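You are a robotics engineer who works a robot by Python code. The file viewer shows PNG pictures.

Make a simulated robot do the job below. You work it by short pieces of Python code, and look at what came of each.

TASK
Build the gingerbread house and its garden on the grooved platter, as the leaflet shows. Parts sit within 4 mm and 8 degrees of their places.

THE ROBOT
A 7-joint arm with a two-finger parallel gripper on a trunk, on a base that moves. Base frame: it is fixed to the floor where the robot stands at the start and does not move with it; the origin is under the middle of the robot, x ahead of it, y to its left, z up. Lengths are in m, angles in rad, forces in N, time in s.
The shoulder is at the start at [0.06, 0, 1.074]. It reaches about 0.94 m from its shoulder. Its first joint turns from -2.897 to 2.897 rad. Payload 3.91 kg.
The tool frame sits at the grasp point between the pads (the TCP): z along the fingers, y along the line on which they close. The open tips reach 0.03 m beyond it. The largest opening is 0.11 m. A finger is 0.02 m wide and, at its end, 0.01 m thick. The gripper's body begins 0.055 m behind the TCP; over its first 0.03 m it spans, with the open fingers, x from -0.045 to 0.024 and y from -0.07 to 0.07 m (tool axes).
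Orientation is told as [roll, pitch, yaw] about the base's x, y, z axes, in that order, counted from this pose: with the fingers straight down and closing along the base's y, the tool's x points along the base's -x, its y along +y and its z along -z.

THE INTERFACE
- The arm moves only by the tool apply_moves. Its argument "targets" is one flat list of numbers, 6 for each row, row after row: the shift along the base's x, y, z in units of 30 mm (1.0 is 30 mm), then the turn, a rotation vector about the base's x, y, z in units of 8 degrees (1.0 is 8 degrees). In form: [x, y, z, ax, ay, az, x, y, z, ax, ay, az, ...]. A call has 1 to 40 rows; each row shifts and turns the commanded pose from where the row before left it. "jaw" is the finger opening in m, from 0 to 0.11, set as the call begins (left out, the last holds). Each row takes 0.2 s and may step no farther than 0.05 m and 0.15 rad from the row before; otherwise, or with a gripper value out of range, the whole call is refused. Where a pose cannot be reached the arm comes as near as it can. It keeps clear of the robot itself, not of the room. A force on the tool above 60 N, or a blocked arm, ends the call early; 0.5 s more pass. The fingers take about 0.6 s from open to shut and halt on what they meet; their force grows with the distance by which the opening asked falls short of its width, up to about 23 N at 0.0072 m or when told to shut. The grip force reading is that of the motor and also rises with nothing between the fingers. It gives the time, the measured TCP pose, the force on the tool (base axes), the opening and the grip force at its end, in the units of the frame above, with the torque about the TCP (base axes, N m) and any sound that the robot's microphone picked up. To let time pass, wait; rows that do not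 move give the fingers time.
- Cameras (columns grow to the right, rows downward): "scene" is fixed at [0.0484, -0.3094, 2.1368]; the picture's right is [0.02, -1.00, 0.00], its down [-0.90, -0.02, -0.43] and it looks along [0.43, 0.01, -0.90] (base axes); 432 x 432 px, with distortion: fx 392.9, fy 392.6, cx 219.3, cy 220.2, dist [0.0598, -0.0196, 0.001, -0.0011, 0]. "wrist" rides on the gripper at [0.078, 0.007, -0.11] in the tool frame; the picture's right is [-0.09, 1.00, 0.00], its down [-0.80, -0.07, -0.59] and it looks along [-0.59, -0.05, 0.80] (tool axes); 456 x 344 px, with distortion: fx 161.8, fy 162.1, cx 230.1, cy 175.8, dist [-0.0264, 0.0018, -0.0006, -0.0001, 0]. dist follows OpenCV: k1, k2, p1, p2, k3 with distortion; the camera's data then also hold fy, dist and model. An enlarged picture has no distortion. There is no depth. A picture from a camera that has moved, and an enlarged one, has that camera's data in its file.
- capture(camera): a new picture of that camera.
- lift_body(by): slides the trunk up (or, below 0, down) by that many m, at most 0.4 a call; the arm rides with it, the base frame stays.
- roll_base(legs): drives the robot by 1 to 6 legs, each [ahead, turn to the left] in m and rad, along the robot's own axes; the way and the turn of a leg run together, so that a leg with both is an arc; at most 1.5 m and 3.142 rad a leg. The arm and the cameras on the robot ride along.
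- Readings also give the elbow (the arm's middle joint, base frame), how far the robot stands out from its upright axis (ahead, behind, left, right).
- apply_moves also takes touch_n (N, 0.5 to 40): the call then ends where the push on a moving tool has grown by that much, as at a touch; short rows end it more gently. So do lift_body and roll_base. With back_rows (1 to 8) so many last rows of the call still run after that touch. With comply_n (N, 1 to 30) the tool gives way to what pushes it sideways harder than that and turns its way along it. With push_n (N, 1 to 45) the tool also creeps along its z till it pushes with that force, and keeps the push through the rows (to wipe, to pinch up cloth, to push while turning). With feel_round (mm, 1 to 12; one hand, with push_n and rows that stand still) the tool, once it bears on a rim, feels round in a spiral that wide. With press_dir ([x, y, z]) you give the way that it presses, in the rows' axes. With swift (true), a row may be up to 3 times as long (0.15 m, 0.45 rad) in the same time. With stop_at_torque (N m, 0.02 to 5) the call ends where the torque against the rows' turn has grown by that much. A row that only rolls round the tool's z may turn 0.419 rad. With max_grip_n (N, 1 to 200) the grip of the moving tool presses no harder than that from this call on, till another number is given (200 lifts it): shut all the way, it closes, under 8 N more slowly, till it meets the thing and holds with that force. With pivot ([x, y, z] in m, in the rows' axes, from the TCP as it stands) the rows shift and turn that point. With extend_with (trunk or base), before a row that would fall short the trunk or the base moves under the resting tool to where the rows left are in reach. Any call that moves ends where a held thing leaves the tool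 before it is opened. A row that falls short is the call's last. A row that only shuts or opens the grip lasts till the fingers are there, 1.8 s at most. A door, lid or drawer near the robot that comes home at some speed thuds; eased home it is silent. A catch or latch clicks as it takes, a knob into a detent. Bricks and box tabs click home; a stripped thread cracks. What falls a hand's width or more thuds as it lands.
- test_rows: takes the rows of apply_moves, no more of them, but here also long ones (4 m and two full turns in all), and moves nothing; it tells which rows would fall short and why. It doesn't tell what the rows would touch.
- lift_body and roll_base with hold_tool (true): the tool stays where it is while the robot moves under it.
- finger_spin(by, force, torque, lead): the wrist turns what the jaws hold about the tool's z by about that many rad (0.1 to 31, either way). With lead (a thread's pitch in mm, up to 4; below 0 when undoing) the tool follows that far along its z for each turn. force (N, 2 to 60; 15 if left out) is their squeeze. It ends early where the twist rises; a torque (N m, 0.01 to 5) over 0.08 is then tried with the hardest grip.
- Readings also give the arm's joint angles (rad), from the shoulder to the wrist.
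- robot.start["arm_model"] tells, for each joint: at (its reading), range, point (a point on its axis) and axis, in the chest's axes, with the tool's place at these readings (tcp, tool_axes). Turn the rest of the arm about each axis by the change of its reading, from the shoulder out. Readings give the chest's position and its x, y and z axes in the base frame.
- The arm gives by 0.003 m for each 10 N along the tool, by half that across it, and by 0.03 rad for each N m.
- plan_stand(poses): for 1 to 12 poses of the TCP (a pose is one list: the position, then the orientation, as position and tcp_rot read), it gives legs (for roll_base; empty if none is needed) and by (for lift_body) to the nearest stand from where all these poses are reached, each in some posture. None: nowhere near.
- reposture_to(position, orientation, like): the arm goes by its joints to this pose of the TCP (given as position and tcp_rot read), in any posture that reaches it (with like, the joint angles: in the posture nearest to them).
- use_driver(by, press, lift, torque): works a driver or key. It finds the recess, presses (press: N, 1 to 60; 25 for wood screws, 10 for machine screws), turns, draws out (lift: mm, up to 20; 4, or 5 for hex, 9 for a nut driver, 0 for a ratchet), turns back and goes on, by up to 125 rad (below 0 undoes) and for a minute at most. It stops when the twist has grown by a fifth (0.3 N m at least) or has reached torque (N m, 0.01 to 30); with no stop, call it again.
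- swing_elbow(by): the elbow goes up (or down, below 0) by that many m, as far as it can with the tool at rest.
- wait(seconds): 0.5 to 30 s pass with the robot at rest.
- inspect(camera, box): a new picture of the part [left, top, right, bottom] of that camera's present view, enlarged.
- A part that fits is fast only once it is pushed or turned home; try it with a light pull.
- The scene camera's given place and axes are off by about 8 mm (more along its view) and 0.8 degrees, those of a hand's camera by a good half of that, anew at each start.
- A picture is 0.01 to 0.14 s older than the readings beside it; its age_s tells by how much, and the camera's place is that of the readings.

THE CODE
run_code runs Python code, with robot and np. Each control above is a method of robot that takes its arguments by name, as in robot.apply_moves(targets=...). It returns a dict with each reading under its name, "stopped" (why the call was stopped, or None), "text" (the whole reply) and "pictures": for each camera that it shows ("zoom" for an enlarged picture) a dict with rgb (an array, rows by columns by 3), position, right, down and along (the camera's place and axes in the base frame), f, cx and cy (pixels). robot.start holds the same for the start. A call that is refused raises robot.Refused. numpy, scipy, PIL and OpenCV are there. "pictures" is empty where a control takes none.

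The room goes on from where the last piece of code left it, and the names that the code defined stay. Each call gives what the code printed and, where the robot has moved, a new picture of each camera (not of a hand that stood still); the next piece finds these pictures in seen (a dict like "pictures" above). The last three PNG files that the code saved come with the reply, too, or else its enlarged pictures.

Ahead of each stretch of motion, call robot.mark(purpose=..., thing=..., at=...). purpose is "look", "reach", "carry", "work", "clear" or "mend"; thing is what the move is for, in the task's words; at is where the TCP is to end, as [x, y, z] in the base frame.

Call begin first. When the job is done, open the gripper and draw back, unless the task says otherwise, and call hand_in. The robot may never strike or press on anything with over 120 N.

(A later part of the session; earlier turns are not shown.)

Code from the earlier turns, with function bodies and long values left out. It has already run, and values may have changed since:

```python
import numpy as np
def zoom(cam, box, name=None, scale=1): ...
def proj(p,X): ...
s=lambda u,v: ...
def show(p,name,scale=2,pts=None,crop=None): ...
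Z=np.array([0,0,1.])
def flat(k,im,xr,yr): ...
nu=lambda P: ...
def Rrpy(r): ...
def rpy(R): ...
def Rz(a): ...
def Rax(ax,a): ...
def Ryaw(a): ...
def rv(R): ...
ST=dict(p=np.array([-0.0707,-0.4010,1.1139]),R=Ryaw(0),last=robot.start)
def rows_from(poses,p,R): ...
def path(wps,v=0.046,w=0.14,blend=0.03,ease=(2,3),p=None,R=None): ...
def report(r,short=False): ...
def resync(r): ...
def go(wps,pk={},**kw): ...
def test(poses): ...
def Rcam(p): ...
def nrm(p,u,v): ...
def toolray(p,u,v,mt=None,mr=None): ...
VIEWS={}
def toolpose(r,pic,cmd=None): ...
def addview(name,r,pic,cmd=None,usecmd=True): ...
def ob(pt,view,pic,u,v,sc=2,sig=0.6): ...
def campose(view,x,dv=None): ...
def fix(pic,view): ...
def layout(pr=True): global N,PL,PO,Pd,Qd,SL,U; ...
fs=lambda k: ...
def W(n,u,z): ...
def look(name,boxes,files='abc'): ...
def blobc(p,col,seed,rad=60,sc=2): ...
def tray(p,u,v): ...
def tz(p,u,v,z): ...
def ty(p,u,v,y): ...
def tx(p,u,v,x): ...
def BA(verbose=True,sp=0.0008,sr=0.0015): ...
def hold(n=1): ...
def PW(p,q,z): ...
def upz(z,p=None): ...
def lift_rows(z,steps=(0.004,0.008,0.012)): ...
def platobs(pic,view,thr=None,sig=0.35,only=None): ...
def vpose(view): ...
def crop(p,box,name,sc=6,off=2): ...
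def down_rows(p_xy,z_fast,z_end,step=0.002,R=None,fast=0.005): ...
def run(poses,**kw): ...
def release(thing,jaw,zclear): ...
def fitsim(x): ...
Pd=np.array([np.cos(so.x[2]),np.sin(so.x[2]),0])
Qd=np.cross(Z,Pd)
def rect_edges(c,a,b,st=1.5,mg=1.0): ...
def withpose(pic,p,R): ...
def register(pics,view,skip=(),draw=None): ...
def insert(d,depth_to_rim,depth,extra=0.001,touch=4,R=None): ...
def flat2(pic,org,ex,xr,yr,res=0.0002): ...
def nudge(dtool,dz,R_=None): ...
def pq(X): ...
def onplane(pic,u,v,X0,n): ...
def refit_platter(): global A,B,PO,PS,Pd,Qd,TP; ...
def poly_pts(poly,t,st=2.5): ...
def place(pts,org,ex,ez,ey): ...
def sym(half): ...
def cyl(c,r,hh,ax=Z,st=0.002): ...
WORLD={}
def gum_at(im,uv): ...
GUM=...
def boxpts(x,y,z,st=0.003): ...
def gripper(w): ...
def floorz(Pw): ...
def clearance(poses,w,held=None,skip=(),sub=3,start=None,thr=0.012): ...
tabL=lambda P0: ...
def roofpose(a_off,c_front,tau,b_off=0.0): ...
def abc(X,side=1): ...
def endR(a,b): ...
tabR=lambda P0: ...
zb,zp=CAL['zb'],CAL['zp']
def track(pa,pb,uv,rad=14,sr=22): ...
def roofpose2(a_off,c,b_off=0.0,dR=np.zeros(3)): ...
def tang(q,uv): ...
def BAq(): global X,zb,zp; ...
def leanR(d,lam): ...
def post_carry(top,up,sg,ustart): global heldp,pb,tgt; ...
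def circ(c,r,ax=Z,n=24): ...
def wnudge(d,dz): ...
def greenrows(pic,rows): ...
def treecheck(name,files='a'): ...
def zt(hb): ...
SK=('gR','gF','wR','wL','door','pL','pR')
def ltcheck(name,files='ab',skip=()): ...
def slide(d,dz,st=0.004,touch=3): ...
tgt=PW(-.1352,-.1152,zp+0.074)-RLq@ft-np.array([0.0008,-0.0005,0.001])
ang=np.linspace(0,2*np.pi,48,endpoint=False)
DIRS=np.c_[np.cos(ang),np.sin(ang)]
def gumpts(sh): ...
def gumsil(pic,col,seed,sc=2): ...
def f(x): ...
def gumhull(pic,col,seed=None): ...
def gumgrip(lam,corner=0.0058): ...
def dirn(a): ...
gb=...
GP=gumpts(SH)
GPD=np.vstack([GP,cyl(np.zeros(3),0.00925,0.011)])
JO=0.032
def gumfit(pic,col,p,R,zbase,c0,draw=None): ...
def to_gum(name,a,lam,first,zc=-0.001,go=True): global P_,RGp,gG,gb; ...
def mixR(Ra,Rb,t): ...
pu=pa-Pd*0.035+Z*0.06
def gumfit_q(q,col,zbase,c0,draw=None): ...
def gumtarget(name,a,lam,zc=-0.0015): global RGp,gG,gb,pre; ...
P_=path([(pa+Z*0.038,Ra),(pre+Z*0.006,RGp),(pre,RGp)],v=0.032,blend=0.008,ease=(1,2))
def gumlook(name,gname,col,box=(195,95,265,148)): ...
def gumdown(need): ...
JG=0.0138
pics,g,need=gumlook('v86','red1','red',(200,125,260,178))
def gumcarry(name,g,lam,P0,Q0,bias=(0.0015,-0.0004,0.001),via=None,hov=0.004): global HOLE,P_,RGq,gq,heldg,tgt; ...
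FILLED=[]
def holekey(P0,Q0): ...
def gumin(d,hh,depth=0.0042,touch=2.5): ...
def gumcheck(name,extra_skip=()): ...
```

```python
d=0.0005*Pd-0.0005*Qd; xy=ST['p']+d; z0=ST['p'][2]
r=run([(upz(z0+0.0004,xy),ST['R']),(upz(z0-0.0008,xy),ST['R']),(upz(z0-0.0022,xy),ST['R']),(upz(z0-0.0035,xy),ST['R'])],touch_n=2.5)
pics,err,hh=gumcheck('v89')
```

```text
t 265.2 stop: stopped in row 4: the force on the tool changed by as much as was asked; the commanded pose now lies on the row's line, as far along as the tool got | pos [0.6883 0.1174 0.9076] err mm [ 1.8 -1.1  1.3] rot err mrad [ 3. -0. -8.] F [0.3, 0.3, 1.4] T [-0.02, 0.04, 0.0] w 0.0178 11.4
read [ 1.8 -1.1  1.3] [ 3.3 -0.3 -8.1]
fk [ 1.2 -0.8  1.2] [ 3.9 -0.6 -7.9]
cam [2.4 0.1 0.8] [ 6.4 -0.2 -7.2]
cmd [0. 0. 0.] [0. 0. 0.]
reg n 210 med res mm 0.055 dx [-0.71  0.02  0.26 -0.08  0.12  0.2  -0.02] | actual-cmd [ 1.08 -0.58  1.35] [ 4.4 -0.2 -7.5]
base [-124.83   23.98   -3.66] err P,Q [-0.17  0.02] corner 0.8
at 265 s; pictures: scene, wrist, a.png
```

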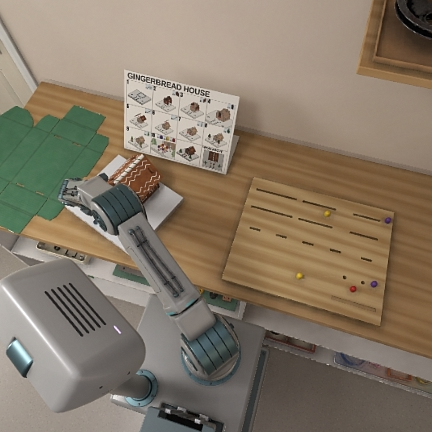

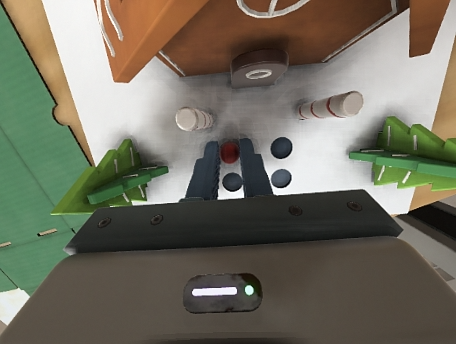

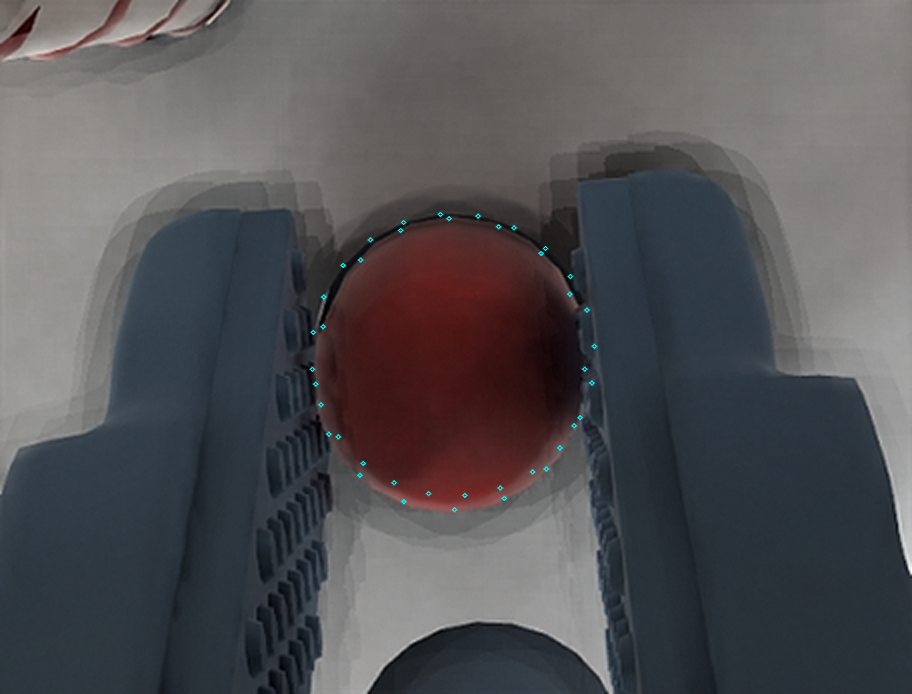

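```python
def gumnext(thing,name,a,lam,via=None):
    global P_,pu
    WORLD['g'+holekey(*HOLE)]=GPD+PW(*HOLE,zp-0.005)
    if holekey(*HOLE) not in FILLED: FILLED.append(holekey(*HOLE))
    gumtarget(name,a,lam)
    pa,Ra=ST['p'].copy(),ST['R'].copy(); pu=pa+Z*0.036-Pd*0.006
    off=pa-PW(*HOLE,zp); zl=(PW(0,0,zp+0.065)+off)[2]
    wps=[(pu,Ra),(PW(-.205,HOLE[1]-0.035,zp+0.062)+off,Ra),(PW(-.215,-0.14,zp+0.065)+off,mixR(Ra,RGp,0.1))]+(via(pa,Ra,zl) if via else [(upz(zl,W(0.65,-0.22,0)),mixR(Ra,RGp,0.65))])+[(pre+Z*0.012,RGp),(pre,RGp)]
    P_=path(wps,v=0.046,blend=0.012,ease=(3,4))
    b=clearance(P_,JO); t=test(P_); print(t['text'][:200])
    bad={k:v for k,v in b.items() if k[1]!='floor' and v[0]<(0.005 if k[1]=='g'+holekey(*HOLE) else 0.007)}
    assert not bad and 'every row is in reach' in t['text'] and 'short' not in t['text'],bad
def gumgo(thing,thing2):
    release(thing,JO,pu[2])
    robot.mark(purpose='reach',thing=thing2,at=list(gG))
    return run(P_)
gumnext('red gumdrop','red2',-125,19)
r=gumgo('red gumdrop','red gumdrop')
pics,g,need=gumlook('v90','red2','red',(195,120,265,173))
zoom('scene',[90,196,132,238],'c.png',2);
```

```text
rows 27 | clearance mm (row): fing-floor 3.4 (0), fing-gdL0 6.6 (0), cam-rod 15.5 (0), fing-red2 19.9 (26), fing-postL 20.0 (1), body-LL 20.5 (0)
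every row is in reach
every row is in reach
t 265.7 stop: None | pos [0.6884 0.1177 0.9076] err mm [ 1.9 -0.8  1.3] rot err mrad [ 3. -0. -8.] F [-0.1, -0.1, 0.6] T [-0.04, 0.0, -0.01] w 0.0326 0.0
    mean force: [0.35, -0.16, 0.58] | joint angles: [-0.935, 1.026, 0.187, 1.363, -0.689, 0.815, -1.274] | joints allow a turn about the tool's z of: [5.236, -1.92] | chest position: [0.1425, -0.2622, 1.1611]
t 271.6 stop: None | pos [ 0.4354 -0.7244  0.9358] err mm [-0.4 -0.   2.8] rot err mrad [-0.  0. -4.] F [0.3, 0.4, 0.3] T [0.03, -0.03, 0.0] w 0.0327 0.1
    joint angles: [0.515, 0.764, -0.23, 1.866, -0.346, 0.527, -1.335] | joints allow a turn about the tool's z of: [5.585, -2.269] | chest position: [0.1423, -0.2625, 1.1612]
read [-0.4 -0.   2.8] [-0.2  0.3 -4.1]
fk [-0.3 -0.3  2.9] [-1.1 -2.2 -3.9]
cam [ 0.3 -1.   3.1] [ 0.1 -0.8 -3.7]
cmd [0. 0. 0.] [0. 0. 0.]
gum fit res px 0.55 2.7
gumdrop base in tool [-16.17  -0.27  69.34] wanted [-6.43  0.   37.35] corner height 38.9 | shift [-0.5 -0.2  0. ] need [ -0.7  -1.  -33.4]
at 272 s; pictures: scene, wrist, a.png, c.png
```

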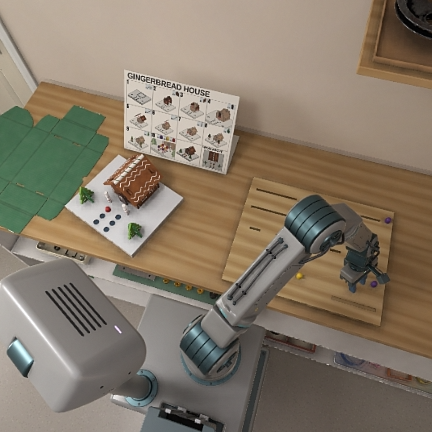

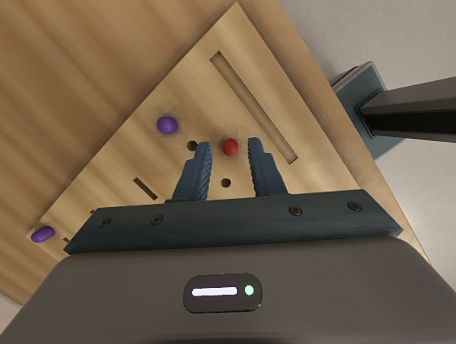

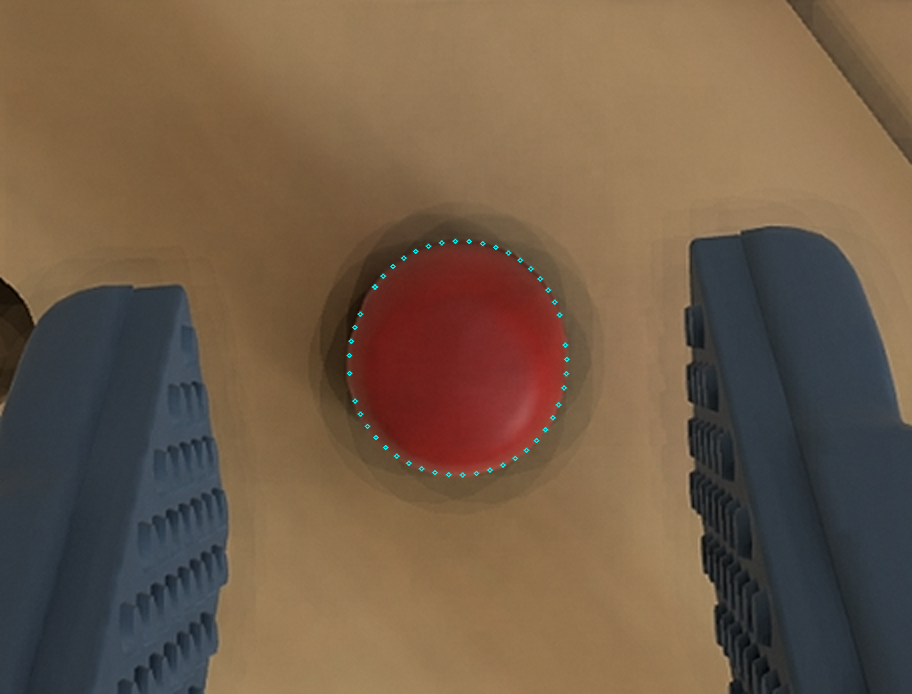

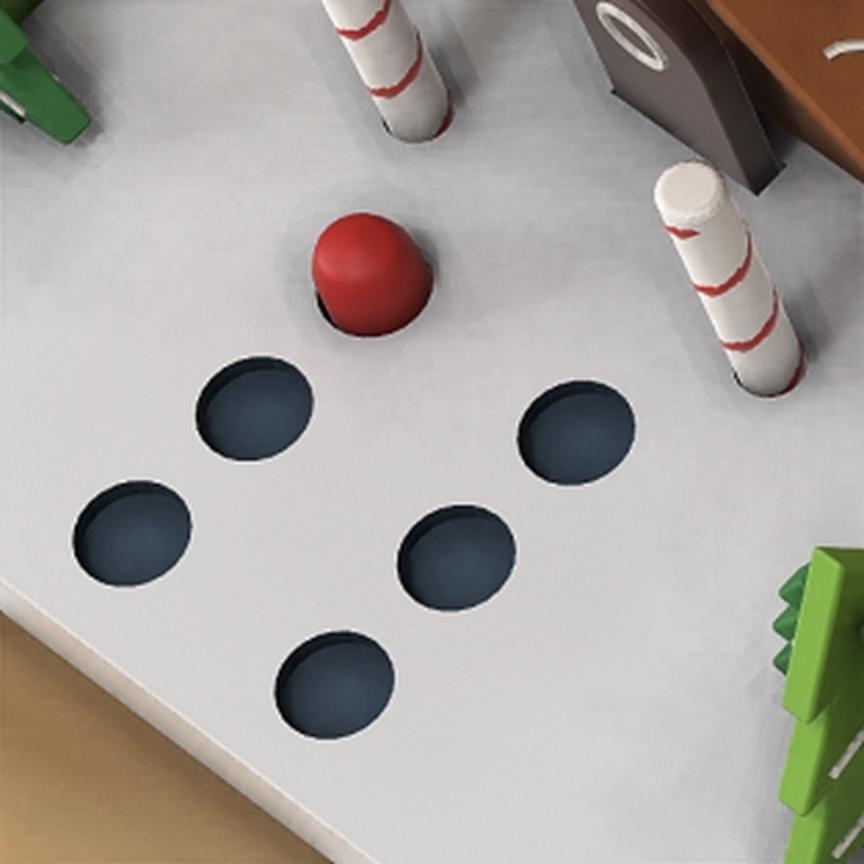

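```python
V=VIEWS['v90']
zq=zoom('wrist',[146,110,188,142]); c=gumfit(zq,'purple',V['p'],V['R'],zb,GUM['pur1'],'b.png'); print('pur1 shift',(c-GUM['pur1'])*1000)
r=gumdown(need*[0.7,0.7,1]+Z*0.0008)
r=run(hold(1),jaw=JG)
pics,g,need=gumlook('v91','red2','red',(200,125,260,178))
```

```text
gum fit res px 0.63 2.4
pur1 shift [-0.2388 -0.3103  0.    ]
t 273.0 stop: None | pos [ 0.4349 -0.726   0.901 ] err mm [-0.4 -0.9  0.6] rot err mrad [-0.  0. -4.] F [-0.1, 0.5, 0.4] T [-0.01, 0.03, 0.0] w 0.0327 0.1
    joint angles: [0.513, 0.841, -0.236, 1.852, -0.353, 0.468, -1.309] | joints allow a turn about the tool's z of: [5.585, -2.269] | chest position: [0.1424, -0.2626, 1.1612]
t 273.7 stop: None | pos [ 0.4357 -0.7265  0.9007] err mm [ 0.4 -1.4  0.3] rot err mrad [-0.  0. -4.] F [-0.7, 0.9, 0.6] T [0.0, -0.02, 0.01] w 0.0177 11.7
    mean force: [-0.32, 0.02, 0.08] | joint angles: [0.513, 0.84, -0.236, 1.852, -0.353, 0.469, -1.311] | joints allow a turn about the tool's z of: [5.585, -2.269] | chest position: [0.1424, -0.2625, 1.1612]
read [ 0.4 -1.4  0.3] [-0.2  0.3 -4.1]
fk [-1.  -0.8  1.7] [-1.   0.3 -2.1]
cam [-0.4 -0.3  2.5] [ 0.2 -2.6 -2.8]
cmd [0. 0. 0.] [0. 0. 0.]
gum fit res px 0.54 3.1
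gumdrop base in tool [-6.47  0.07 36.67] wanted [-6.43  0.   37.35] corner height 4.9 | shift [-0.4 -0.1  0. ] need [0.2 0.2 0.6]
at 274 s; pictures: scene, wrist, b.png, a.png
```

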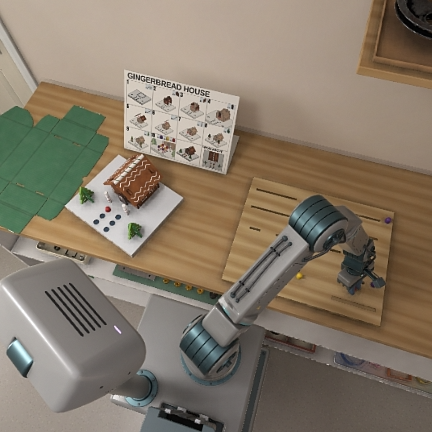

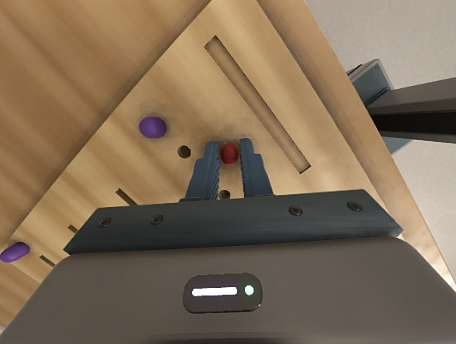

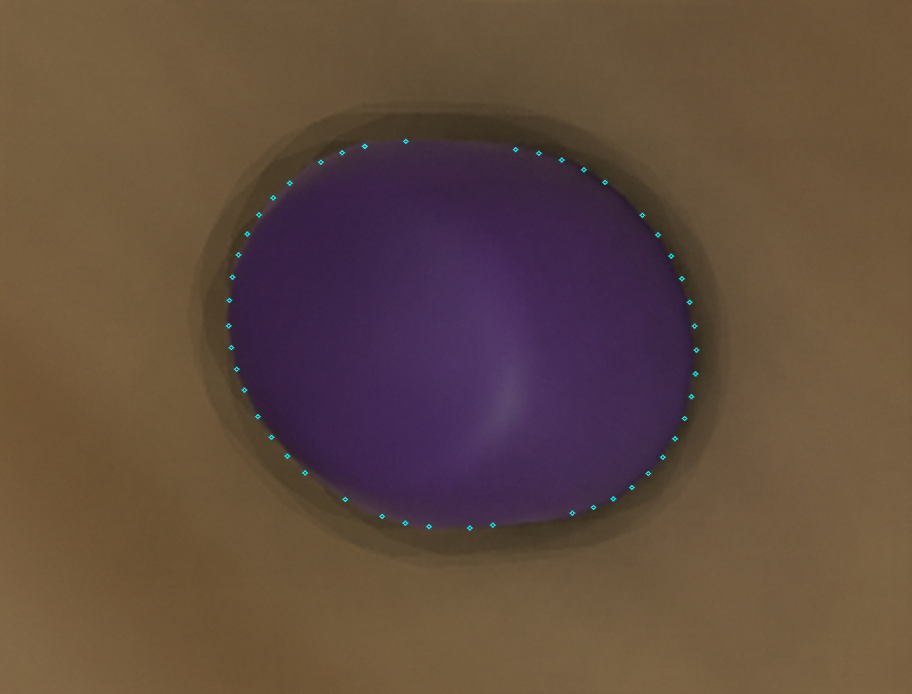

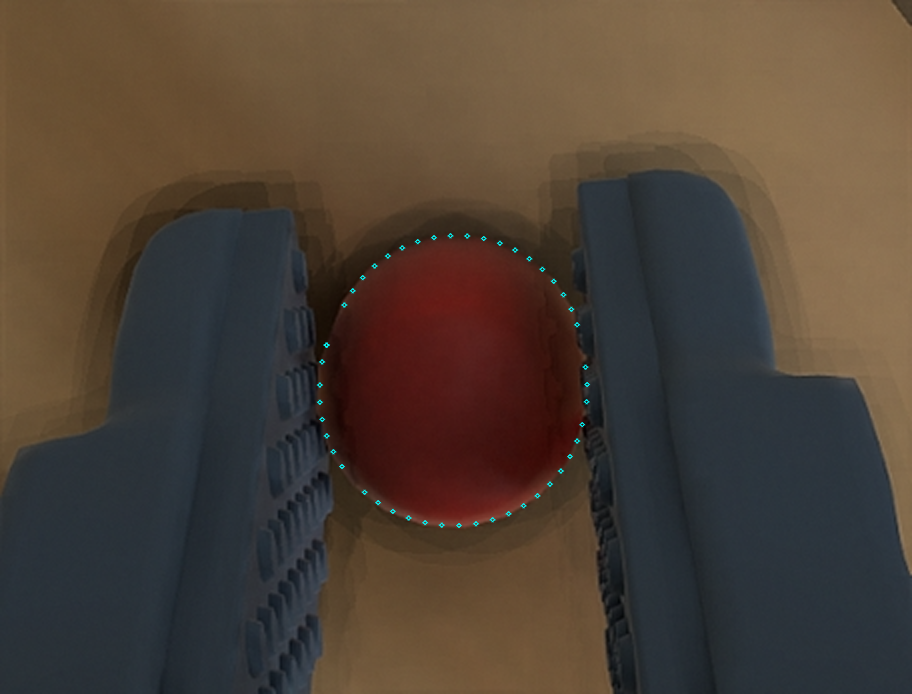

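```python
b,ok=gumcarry('red2',g,19,-.125,-.024,bias=(0.0012,-0.0007,0.0015),hov=0.0035)
assert ok and min(v[0] for k,v in b.items() if k[1]!='floor')>0.010
robot.mark(purpose='carry',thing='red gumdrop',at=list(tgt-Z*0.008))
r=run(P_)
pics,err,hh=gumcheck('v92')
```

```text
rows 28 | clearance mm (row): held-floor 2.0 (27), fing-floor 7.2 (27), fing-postR 11.8 (27), cam-rod 20.7 (27), held-postR 21.0 (27), body-LR 21.4 (27)
every row is in reach
every row is in reach
t 279.8 stop: None | pos [0.6602 0.0773 0.9159] err mm [ 0.3 -1.6  2.2] rot err mrad [ 6.  2. -3.] F [-0.4, -0.3, 0.2] T [0.03, -0.03, -0.02] w 0.0176 11.3
    joint angles: [-0.901, 0.915, 0.187, 1.59, -0.756, 0.714, -1.192] | joints allow a turn about the tool's z of: [5.411, -2.094] | chest position: [0.1425, -0.2623, 1.1615]
read [ 0.3 -1.6  2.2] [ 6.3  2.5 -2.7]
fk [ 0.5 -1.9  1.8] [ 6.4  0.6 -3.1]
cam [ 1.3 -0.7  2.9] [ 8.   1.  -4.2]
cmd [0. 0. 0.] [0. 0. 0.]
reg n 157 med res mm 0.045 dx [ 0.52 -0.78  0.07 -0.16  0.08  0.16 -0.01] | actual-cmd [ 1.22 -2.17  2.34] [ 6.7  1.4 -3.2]
base [-124.33  -24.98    4.32] err P,Q [-0.67  0.98] corner 9.2
at 280 s; pictures: scene, wrist, a.png
```

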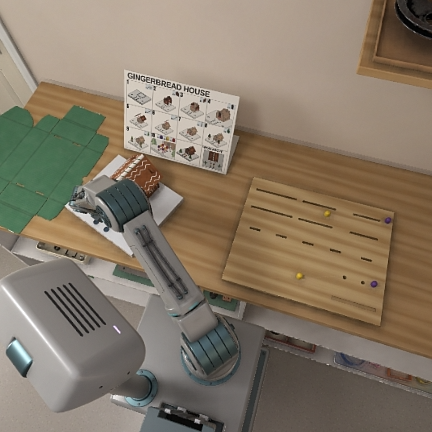

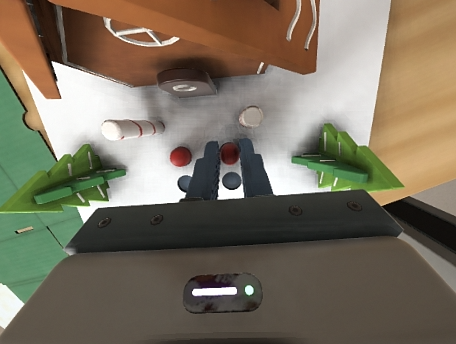

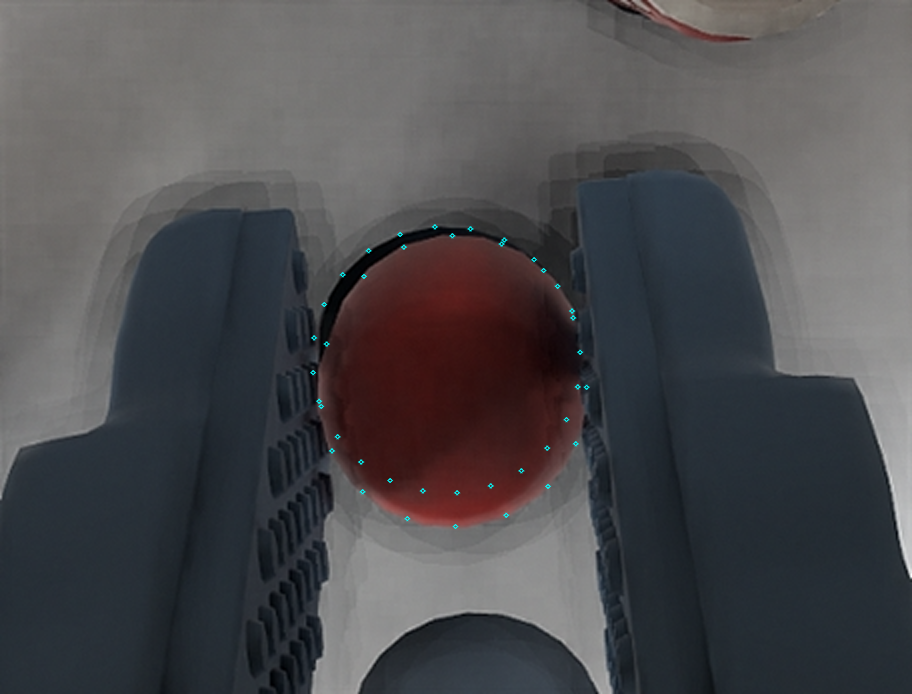

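```python
r=wnudge(err*0.35,0.0028)
pics,err,hh=gumcheck('v93')
```

```text
t 280.4 stop: None | pos [0.661  0.0793 0.9132] err mm [1.1 0.  2.3] rot err mrad [ 6. -2. -2.] F [0.1, 0.0, -1.1] T [0.04, -0.01, 0.02] w 0.0176 11.0
    joint angles: [-0.904, 0.923, 0.185, 1.583, -0.756, 0.714, -1.19] | joints allow a turn about the tool's z of: [5.411, -2.094] | chest position: [0.1426, -0.2621, 1.1615]
read [1.1 0.  2.3] [ 5.6 -1.9 -2.1]
fk [ 1.  -0.9  1.6] [ 5.4  0.7 -4.1]
cam [2.9 0.4 1.8] [ 7.3  1.4 -2.6]
cmd [0. 0. 0.] [0. 0. 0.]
reg n 141 med res mm 0.049 dx [-0.43 -0.34  0.28 -0.15  0.22 -0.04  0.02] | actual-cmd [ 1.23 -0.48  2.15] [ 5.9  0.3 -3. ]
base [-125.47  -23.24    1.33] err P,Q [ 0.47 -0.76] corner 6.2
at 280 s; pictures: scene, wrist, a.png
```

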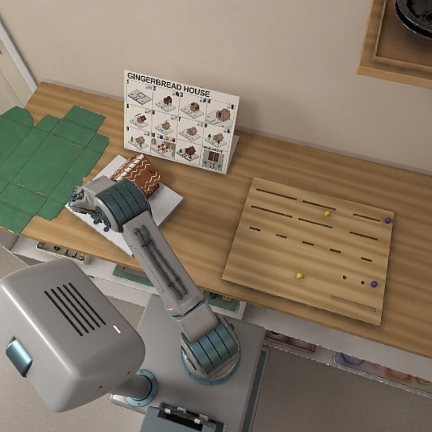

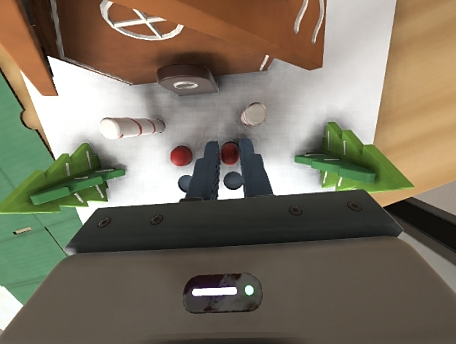

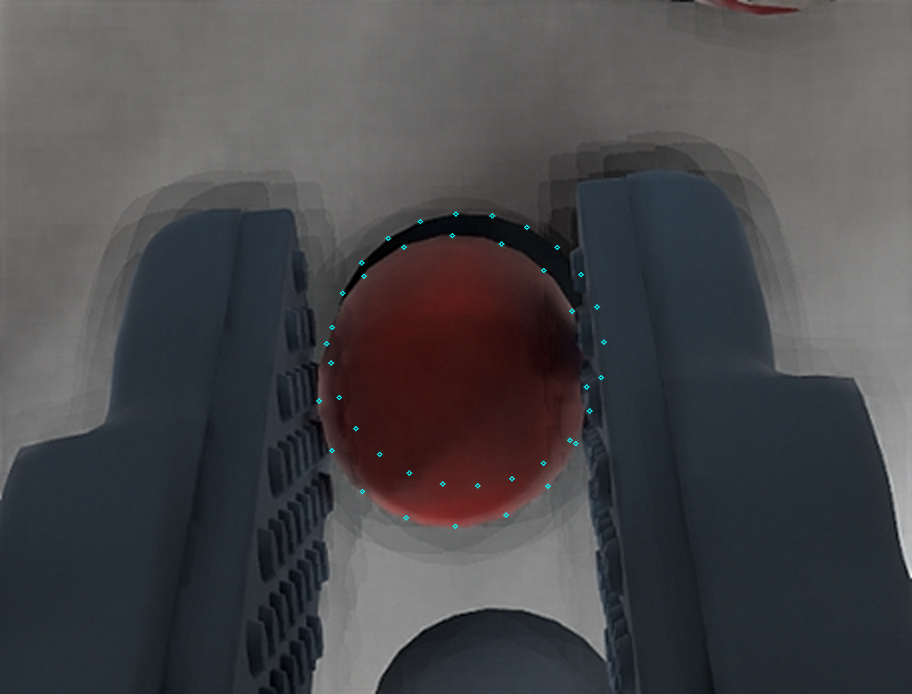

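```python
r=gumin(err*0.6,hh,depth=0.0047)
pics,err,hh=gumcheck('v94')
```

```text
t 281.4 stop: None | pos [0.6608 0.0793 0.908 ] err mm [0.9 0.6 3.1] rot err mrad [ 6. -2. -2.] F [0.1, 0.4, 1.8] T [-0.01, 0.05, -0.01] w 0.0176 11.5
    joint angles: [-0.906, 0.932, 0.182, 1.581, -0.761, 0.705, -1.185] | joints allow a turn about the tool's z of: [5.411, -2.094] | chest position: [0.1423, -0.2623, 1.1615]
read [0.9 0.6 3.1] [ 5.6 -1.9 -2.1]
fk [ 1.1 -0.1  3. ] [ 7.6 -0.2 -2.4]
cam [ 2.1 -0.3  3.7] [ 6.7  1.6 -3.8]
cmd [0. 0. 0.] [0. 0. 0.]
reg n 121 med res mm 0.051 dx [-0.08 -0.94 -0.57 -0.27  0.09 -0.67 -0.01] | actual-cmd [ 1.27 -0.88  2.69] [ 6.3 -0.1 -3.4]
base [-124.93  -23.98   -4.16] err P,Q [-0.07 -0.02] corner 0.7
at 281 s; pictures: scene, wrist, a.png
```

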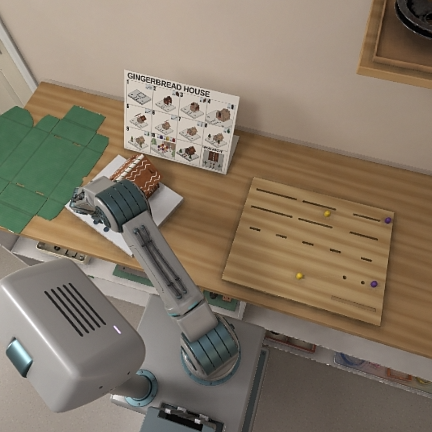

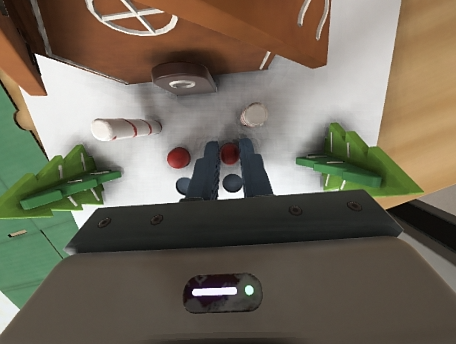

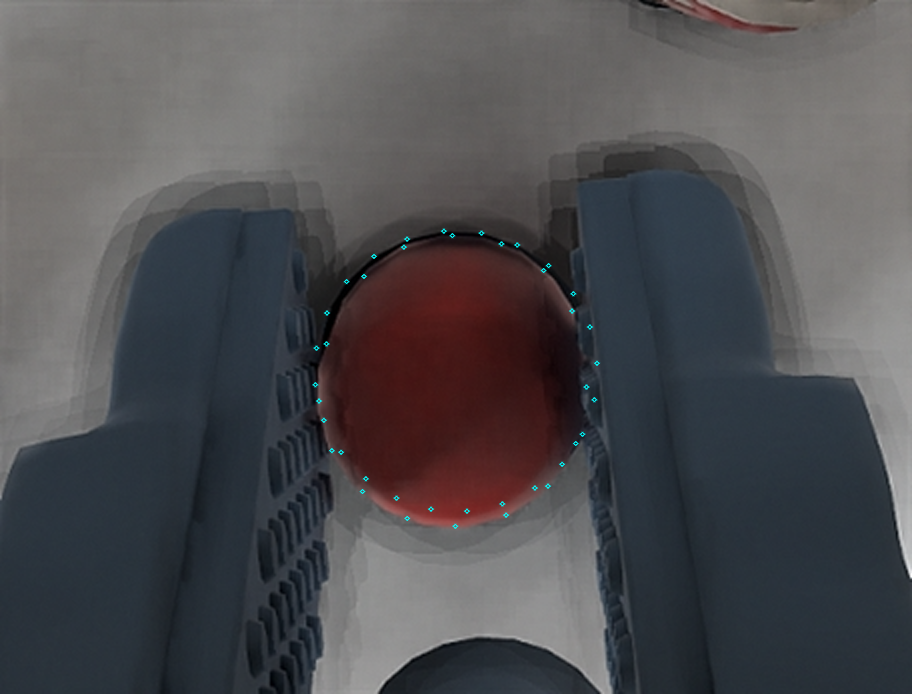

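```python
def gumtarget(name,a,lam,zc=-0.002):
    global gb,RGp,gG,pre
    l=np.radians(lam); RGp=leanR(dirn(a),l); gb=gumgrip(l,0.006); gG=GUM[name]-RGp@gb+Z*zc+np.array([0.0003,0.0006,0])
    pre=gG+Z*0.030
gumnext('red gumdrop','yel1',-125,15)
r=gumgo('red gumdrop','yellow gumdrop')
pics,g,need=gumlook('v95','yel1','yellow',(195,115,265,168))
zoom('scene',[90,196,132,238],'c.png',2);
```

```text
rows 22 | clearance mm (row): fing-floor 2.1 (0), fing-gdR0 6.8 (0), cam-rod 16.4 (0), fing-yel1 18.5 (21), body-LR 19.0 (0), fing-postR 19.1 (1)
every row is in reach
every row is in reach
t 282.0 stop: None | pos [0.6611 0.0793 0.9074] err mm [1.2 0.6 2.5] rot err mrad [ 7. -3. -3.] F [1.4, 2.1, 4.9] T [-0.05, -0.01, 0.0] w 0.032 0.1
    mean force: [0.91, 0.88, 4.22] | joint angles: [-0.908, 0.934, 0.182, 1.578, -0.761, 0.707, -1.185] | joints allow a turn about the tool's z of: [5.411, -2.094] | chest position: [0.1423, -0.2623, 1.1615]
t 286.8 stop: None | pos [ 0.4712 -0.5555  0.9313] err mm [-0.2 -0.2  0.3] rot err mrad [-4. -4. -8.] F [0.2, -0.8, 0.3] T [0.01, 0.02, 0.02] w 0.0327 0.0
    joint angles: [0.206, 0.625, -0.23, 2.211, -0.325, 0.389, -1.042] | joints allow a turn about the tool's z of: [5.411, -2.618] | chest position: [0.1426, -0.2625, 1.161]
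read [-0.2 -0.2  0.3] [-4.  -4.3 -7.5]
fk [-0.4 -1.   0.8] [-3.9 -4.8 -7.7]
cam [ 0.1 -1.3  0.5] [-2.3 -5.7 -8.4]
cmd [0. 0. 0.] [0. 0. 0.]
gum fit res px 0.83 11.8
gumdrop base in tool [-13.88   0.87  65.02] wanted [-5.95  0.   37.6 ] corner height 34.6 | shift [0.3 0.6 0. ] need [  0.    0.9 -28.5]
at 287 s; pictures: scene, wrist, a.png, c.png
```

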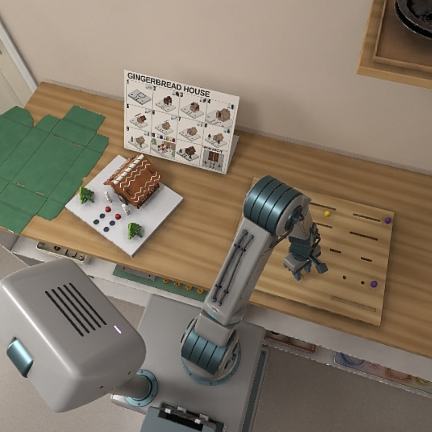

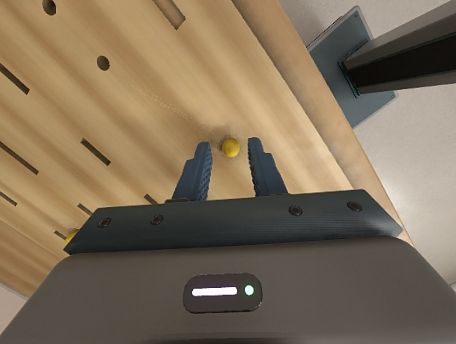

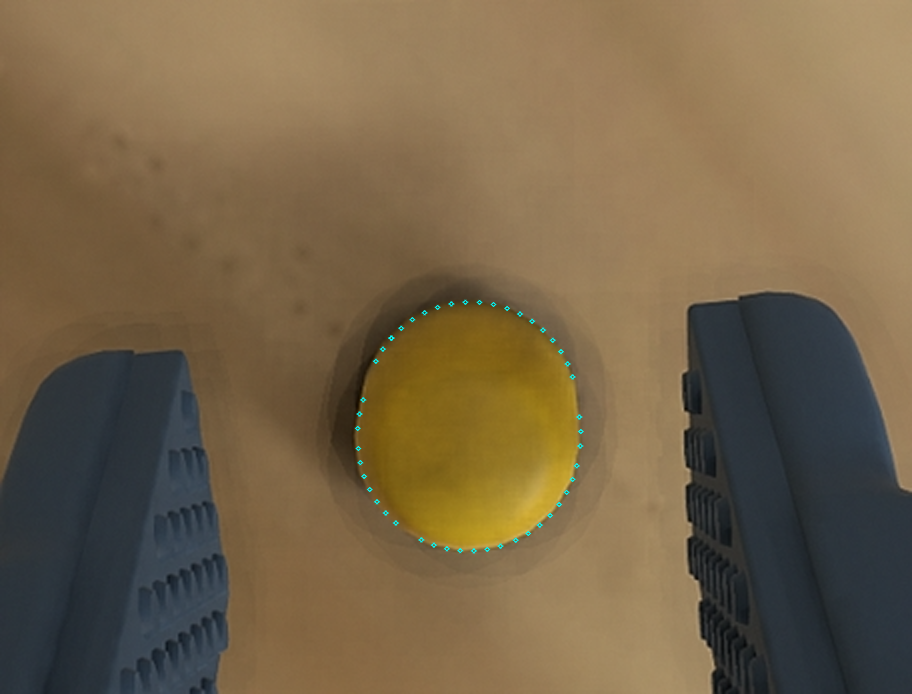

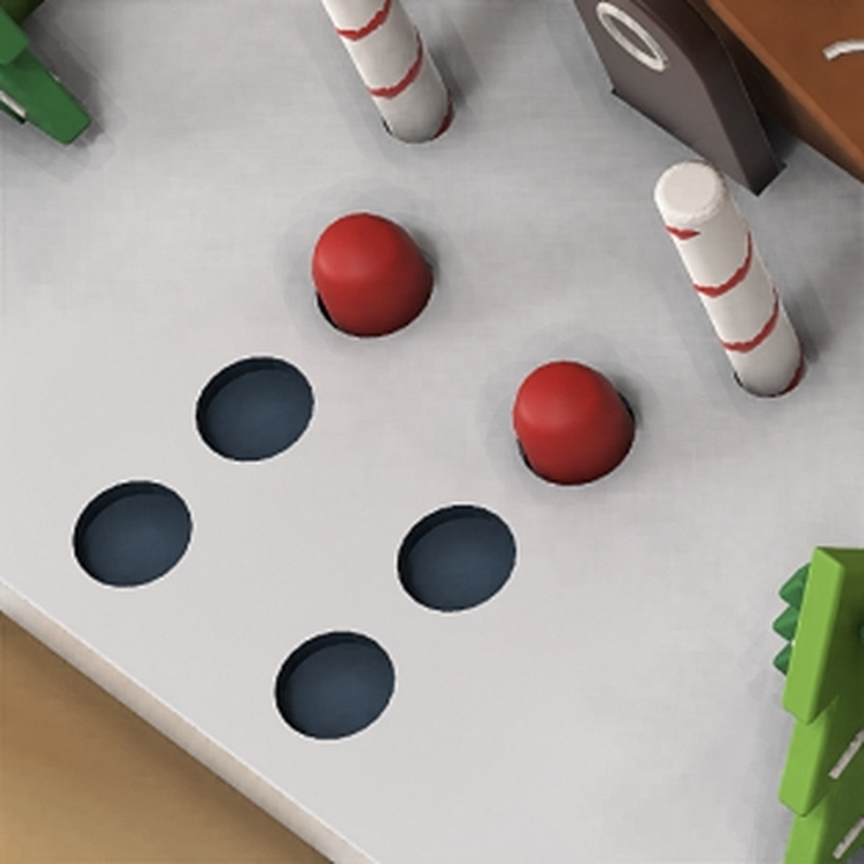

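```python
r=gumdown(need*[0.6,0.6,1]+Z*0.0005)
r=run(hold(1),jaw=JG)
pics,g,need=gumlook('v96','yel1','yellow',(200,125,260,178))
```

```text
t 288.3 stop: None | pos [ 0.4713 -0.5551  0.9042] err mm [-0.1 -0.3  1.2] rot err mrad [-4. -4. -8.] F [-0.2, -0.8, 0.4] T [0.01, -0.03, -0.02] w 0.0327 0.1
    joint angles: [0.197, 0.702, -0.236, 2.201, -0.328, 0.325, -1.018] | joints allow a turn about the tool's z of: [5.411, -2.618] | chest position: [0.1424, -0.2624, 1.1609]
t 289.0 stop: None | pos [ 0.4725 -0.555   0.9045] err mm [ 1.1 -0.2  1.5] rot err mrad [-5. -4. -8.] F [-0.4, 0.4, 0.4] T [-0.01, -0.02, 0.0] w 0.0176 11.7
    mean force: [-0.54, -0.22, 0.19] | joint angles: [0.195, 0.7, -0.236, 2.201, -0.328, 0.326, -1.018] | joints allow a turn about the tool's z of: [5.411, -2.618] | chest position: [0.1424, -0.2624, 1.161]
read [ 1.1 -0.2  1.5] [-4.6 -3.5 -7.5]
fk [ 0.7 -0.2  1.5] [-4.5 -5.5 -6.2]
cam [ 1.7 -1.1  2.6] [-5.4 -6.4 -7.2]
cmd [0. 0. 0.] [0. 0. 0.]
gum fit res px 1.8 8.2
gumdrop base in tool [-5.32  0.08 39.69] wanted [-5.95  0.   37.6 ] corner height 7.9 | shift [ 0.7 -0.2  0. ] need [-0.9 -0.7 -1.9]
at 289 s; pictures: scene, wrist, a.png
```

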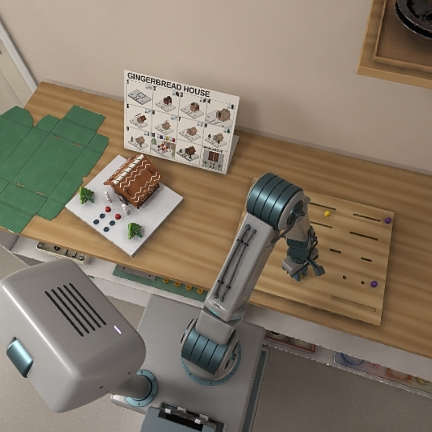

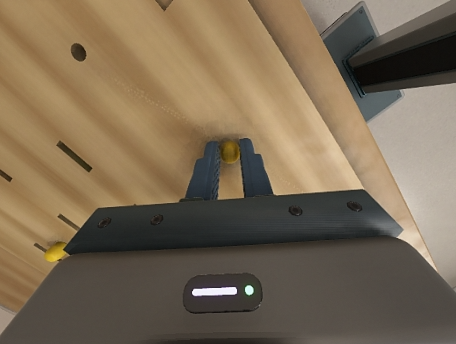

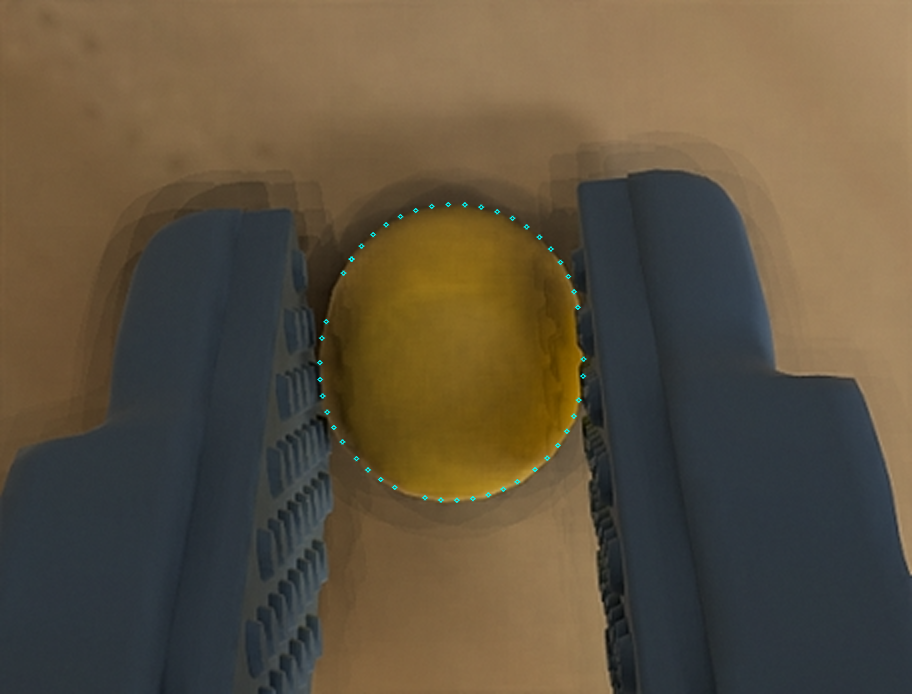

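```python
def gumcarry(name,g,lam,P0,Q0,bias=(0.0012,-0.0009,0.0015),via=None,hov=0.0035):
    global gq,RGq,tgt,P_,heldg,HOLE
    gq=g.copy(); RGq=leanR(Pd,np.radians(lam)); RG2=Rz(0.007)@RGq; HOLE=(P0,Q0)
    heldg=gq+GPD@RGq
    WORLD.pop(name,None)
    tgt=PW(P0,Q0,zp+hov)-RGq@gq-np.array(bias)
    off=-RGq@gq; pa,Ra=ST['p'].copy(),ST['R'].copy()
    zl=(PW(0,0,zp+0.065)+off)[2]
    wps=[(pa+Z*0.04,Ra)]+(via(pa,Ra,RG2,zl) if via else [(upz(zl,W(0.645,-0.2,0)),mixR(Ra,RG2,0.3))])+[(PW(-.215,-0.14,zp+0.065)+off,mixR(Ra,RG2,0.9)),(PW(-.205,Q0-0.035,zp+0.06)+off,RG2),(PW(P0-0.01,Q0-0.003,zp+0.04)+off,RG2),(tgt+Z*0.014,RG2),(tgt,RG2)]
    P_=path(wps,v=0.046,blend=0.015,ease=(3,7))
    b=clearance(P_,0.018,held=heldg); t=test(P_); print(t['text'][:200])
    return b,'every row is in reach' in t['text'] and 'short' not in t['text']
b,ok=gumcarry('yel1',g,15,-.155,.024)
assert ok and min(v[0] for k,v in b.items() if k[1]!='floor')>0.007
robot.mark(purpose='carry',thing='yellow gumdrop',at=list(tgt-Z*0.0085))
r=run(P_)
pics,err,hh=gumcheck('v97')
```

```text
rows 25 | clearance mm (row): held-floor 1.8 (0), fing-floor 9.9 (0), held-gdL0 13.0 (24), fing-gdL0 13.6 (24)
every row is in reach
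every row is in reach
t 294.5 stop: None | pos [0.6638 0.1333 0.9187] err mm [ 0.5 -1.9  2. ] rot err mrad [  5.   1. -10.] F [0.0, -0.5, 0.1] T [0.01, -0.01, 0.0] w 0.0176 11.6
    joint angles: [-0.904, 1.002, 0.274, 1.386, -0.674, 0.841, -1.267] | joints allow a turn about the tool's z of: [5.236, -1.92] | chest position: [0.1425, -0.2622, 1.1611]
read [ 0.5 -1.9  2. ] [  4.5   1.5 -10.3]
fk [ 0.2 -1.6  1.4] [ 5.2  0.2 -9.1]
cam [ 1.7 -0.4  2. ] [  6.7   0.6 -10.3]
cmd [0. 0. 0.] [0. 0. 0.]
reg n 262 med res mm 0.056 dx [-0.29 -0.2  -0.4  -0.53  0.15 -0.52  0.01] | actual-cmd [ 0.49 -1.52  1.42] [  4.9   0.9 -10.4]
base [-155.37   23.21    3.4 ] err P,Q [0.37 0.79] corner 11.3
at 295 s; pictures: scene, wrist, a.png
```

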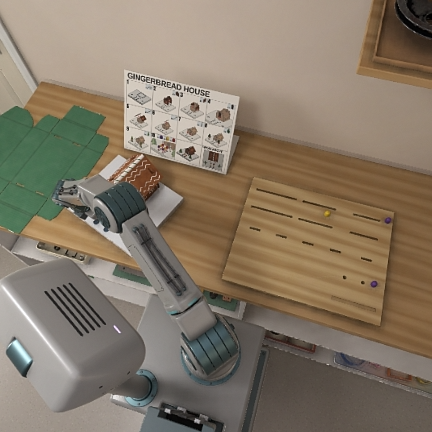

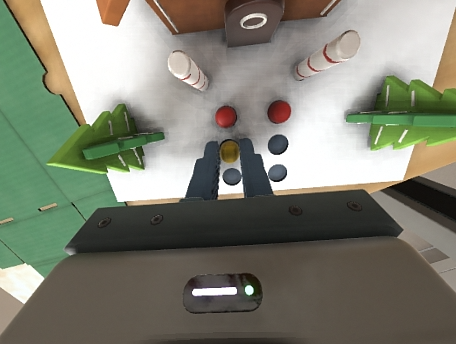

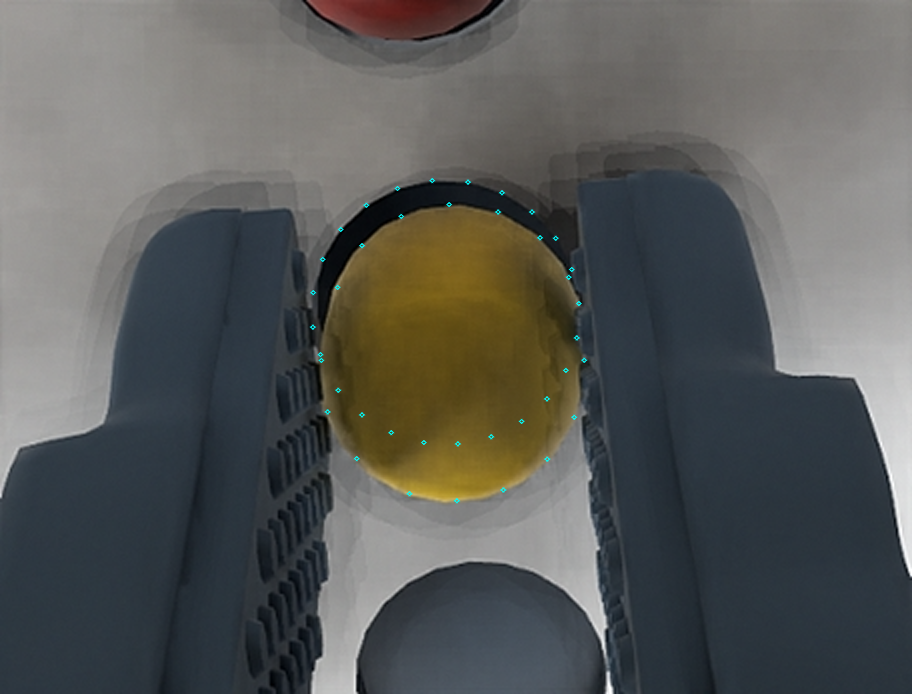

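```python
r=gumin(0.0007*Pd+0.0001*Qd,hh,depth=0.0058)
pics,err,hh=gumcheck('v98')
```

```text
t 296.3 stop: stopped in row 5: the force on the tool changed by as much as was asked; the commanded pose now lies on the row's line, as far along as the tool got | pos [0.6642 0.1343 0.9106] err mm [ 0.3 -0.6  2. ] rot err mrad [  5.   1. -10.] F [-0.6, -0.1, 0.4] T [0.01, 0.0, 0.04] w 0.0176 11.4
read [ 0.3 -0.6  2. ] [  4.5   1.5 -10.3]
fk [-0.6 -0.9  0.8] [ 4.6  0.2 -9.7]
cam [ 1.1 -0.5  0.7] [ 5.3  1.  -9.8]
cmd [0. 0. 0.] [0. 0. 0.]
reg n 233 med res mm 0.055 dx [-0.14 -0.62 -0.06 -0.3   0.13 -0.62 -0.01] | actual-cmd [ 0.12 -1.3   1.12] [  4.5   1.  -10.5]
base [-155.1    23.26   -5.  ] err P,Q [0.1  0.74] corner 2.9
at 296 s; pictures: scene, wrist, a.png
```

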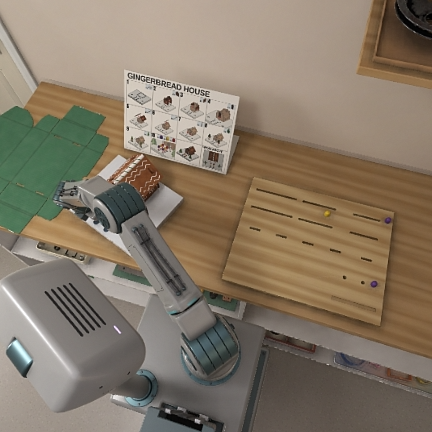

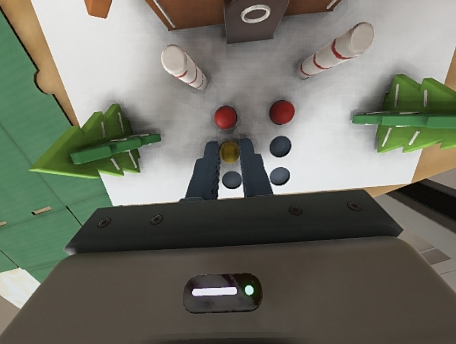

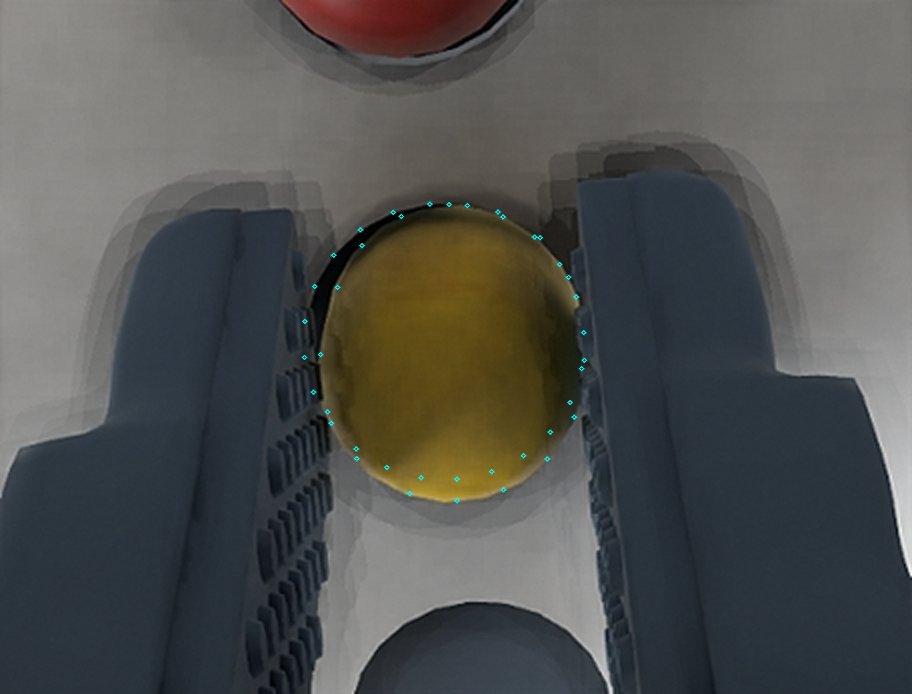

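```python
gumnext('yellow gumdrop','yel2',-60,15,via=lambda pa,Ra,zl:[(upz(zl,W(0.66,-0.10,0)),mixR(Ra,RGp,0.45))])
r=gumgo('yellow gumdrop','yellow gumdrop')
pics,g,need=gumlook('v99','yel2','yellow',(195,115,265,168))
zoom('scene',[90,196,132,238],'c.png',2);
```

```text
rows 25 | clearance mm (row): fing-floor 5.7 (0), fing-gdL1 6.7 (0), fing-yel2 18.4 (24), cam-rod 19.8 (0)
every row is in reach
every row is in reach
t 296.9 stop: None | pos [0.6643 0.1345 0.9103] err mm [ 0.4 -0.4  1.7] rot err mrad [  5.   1. -10.] F [0.2, 0.2, -0.2] T [0.0, 0.0, 0.02] w 0.0327 0.0
    mean force: [0.26, 0.27, 0.15] | joint angles: [-0.908, 1.019, 0.269, 1.381, -0.679, 0.833, -1.26] | joints allow a turn about the tool's z of: [5.236, -1.92] | chest position: [0.1425, -0.2622, 1.1611]
t 302.4 stop: None | pos [ 0.7037 -0.6662  0.9312] err mm [-0.2 -0.2  0.2] rot err mrad [ 2.  0. -6.] F [0.0, 0.1, 0.0] T [0.03, 0.02, 0.03] w 0.0327 0.0
    joint angles: [0.469, 0.937, 0.201, 1.459, -0.572, 0.627, -2.007] | joints allow a turn about the tool's z of: [6.109, -1.222] | chest position: [0.1424, -0.2625, 1.1607]
read [-0.2 -0.2  0.2] [ 1.7  0.5 -5.5]
fk [-0.2  0.9  0.9] [ 3.5 -0.8 -4.6]
cam [ 0.6 -0.6  0.4] [ 2.5 -0.1 -5.4]
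cmd [0. 0. 0.] [0. 0. 0.]
gum fit res px 0.97 16.7
gumdrop base in tool [-12.78  -0.72  65.26] wanted [-5.95  0.   37.6 ] corner height 34.5 | shift [1.2 0.4 0. ] need [  0.8  -0.3 -28.5]
at 302 s; pictures: scene, wrist, a.png, c.png
```

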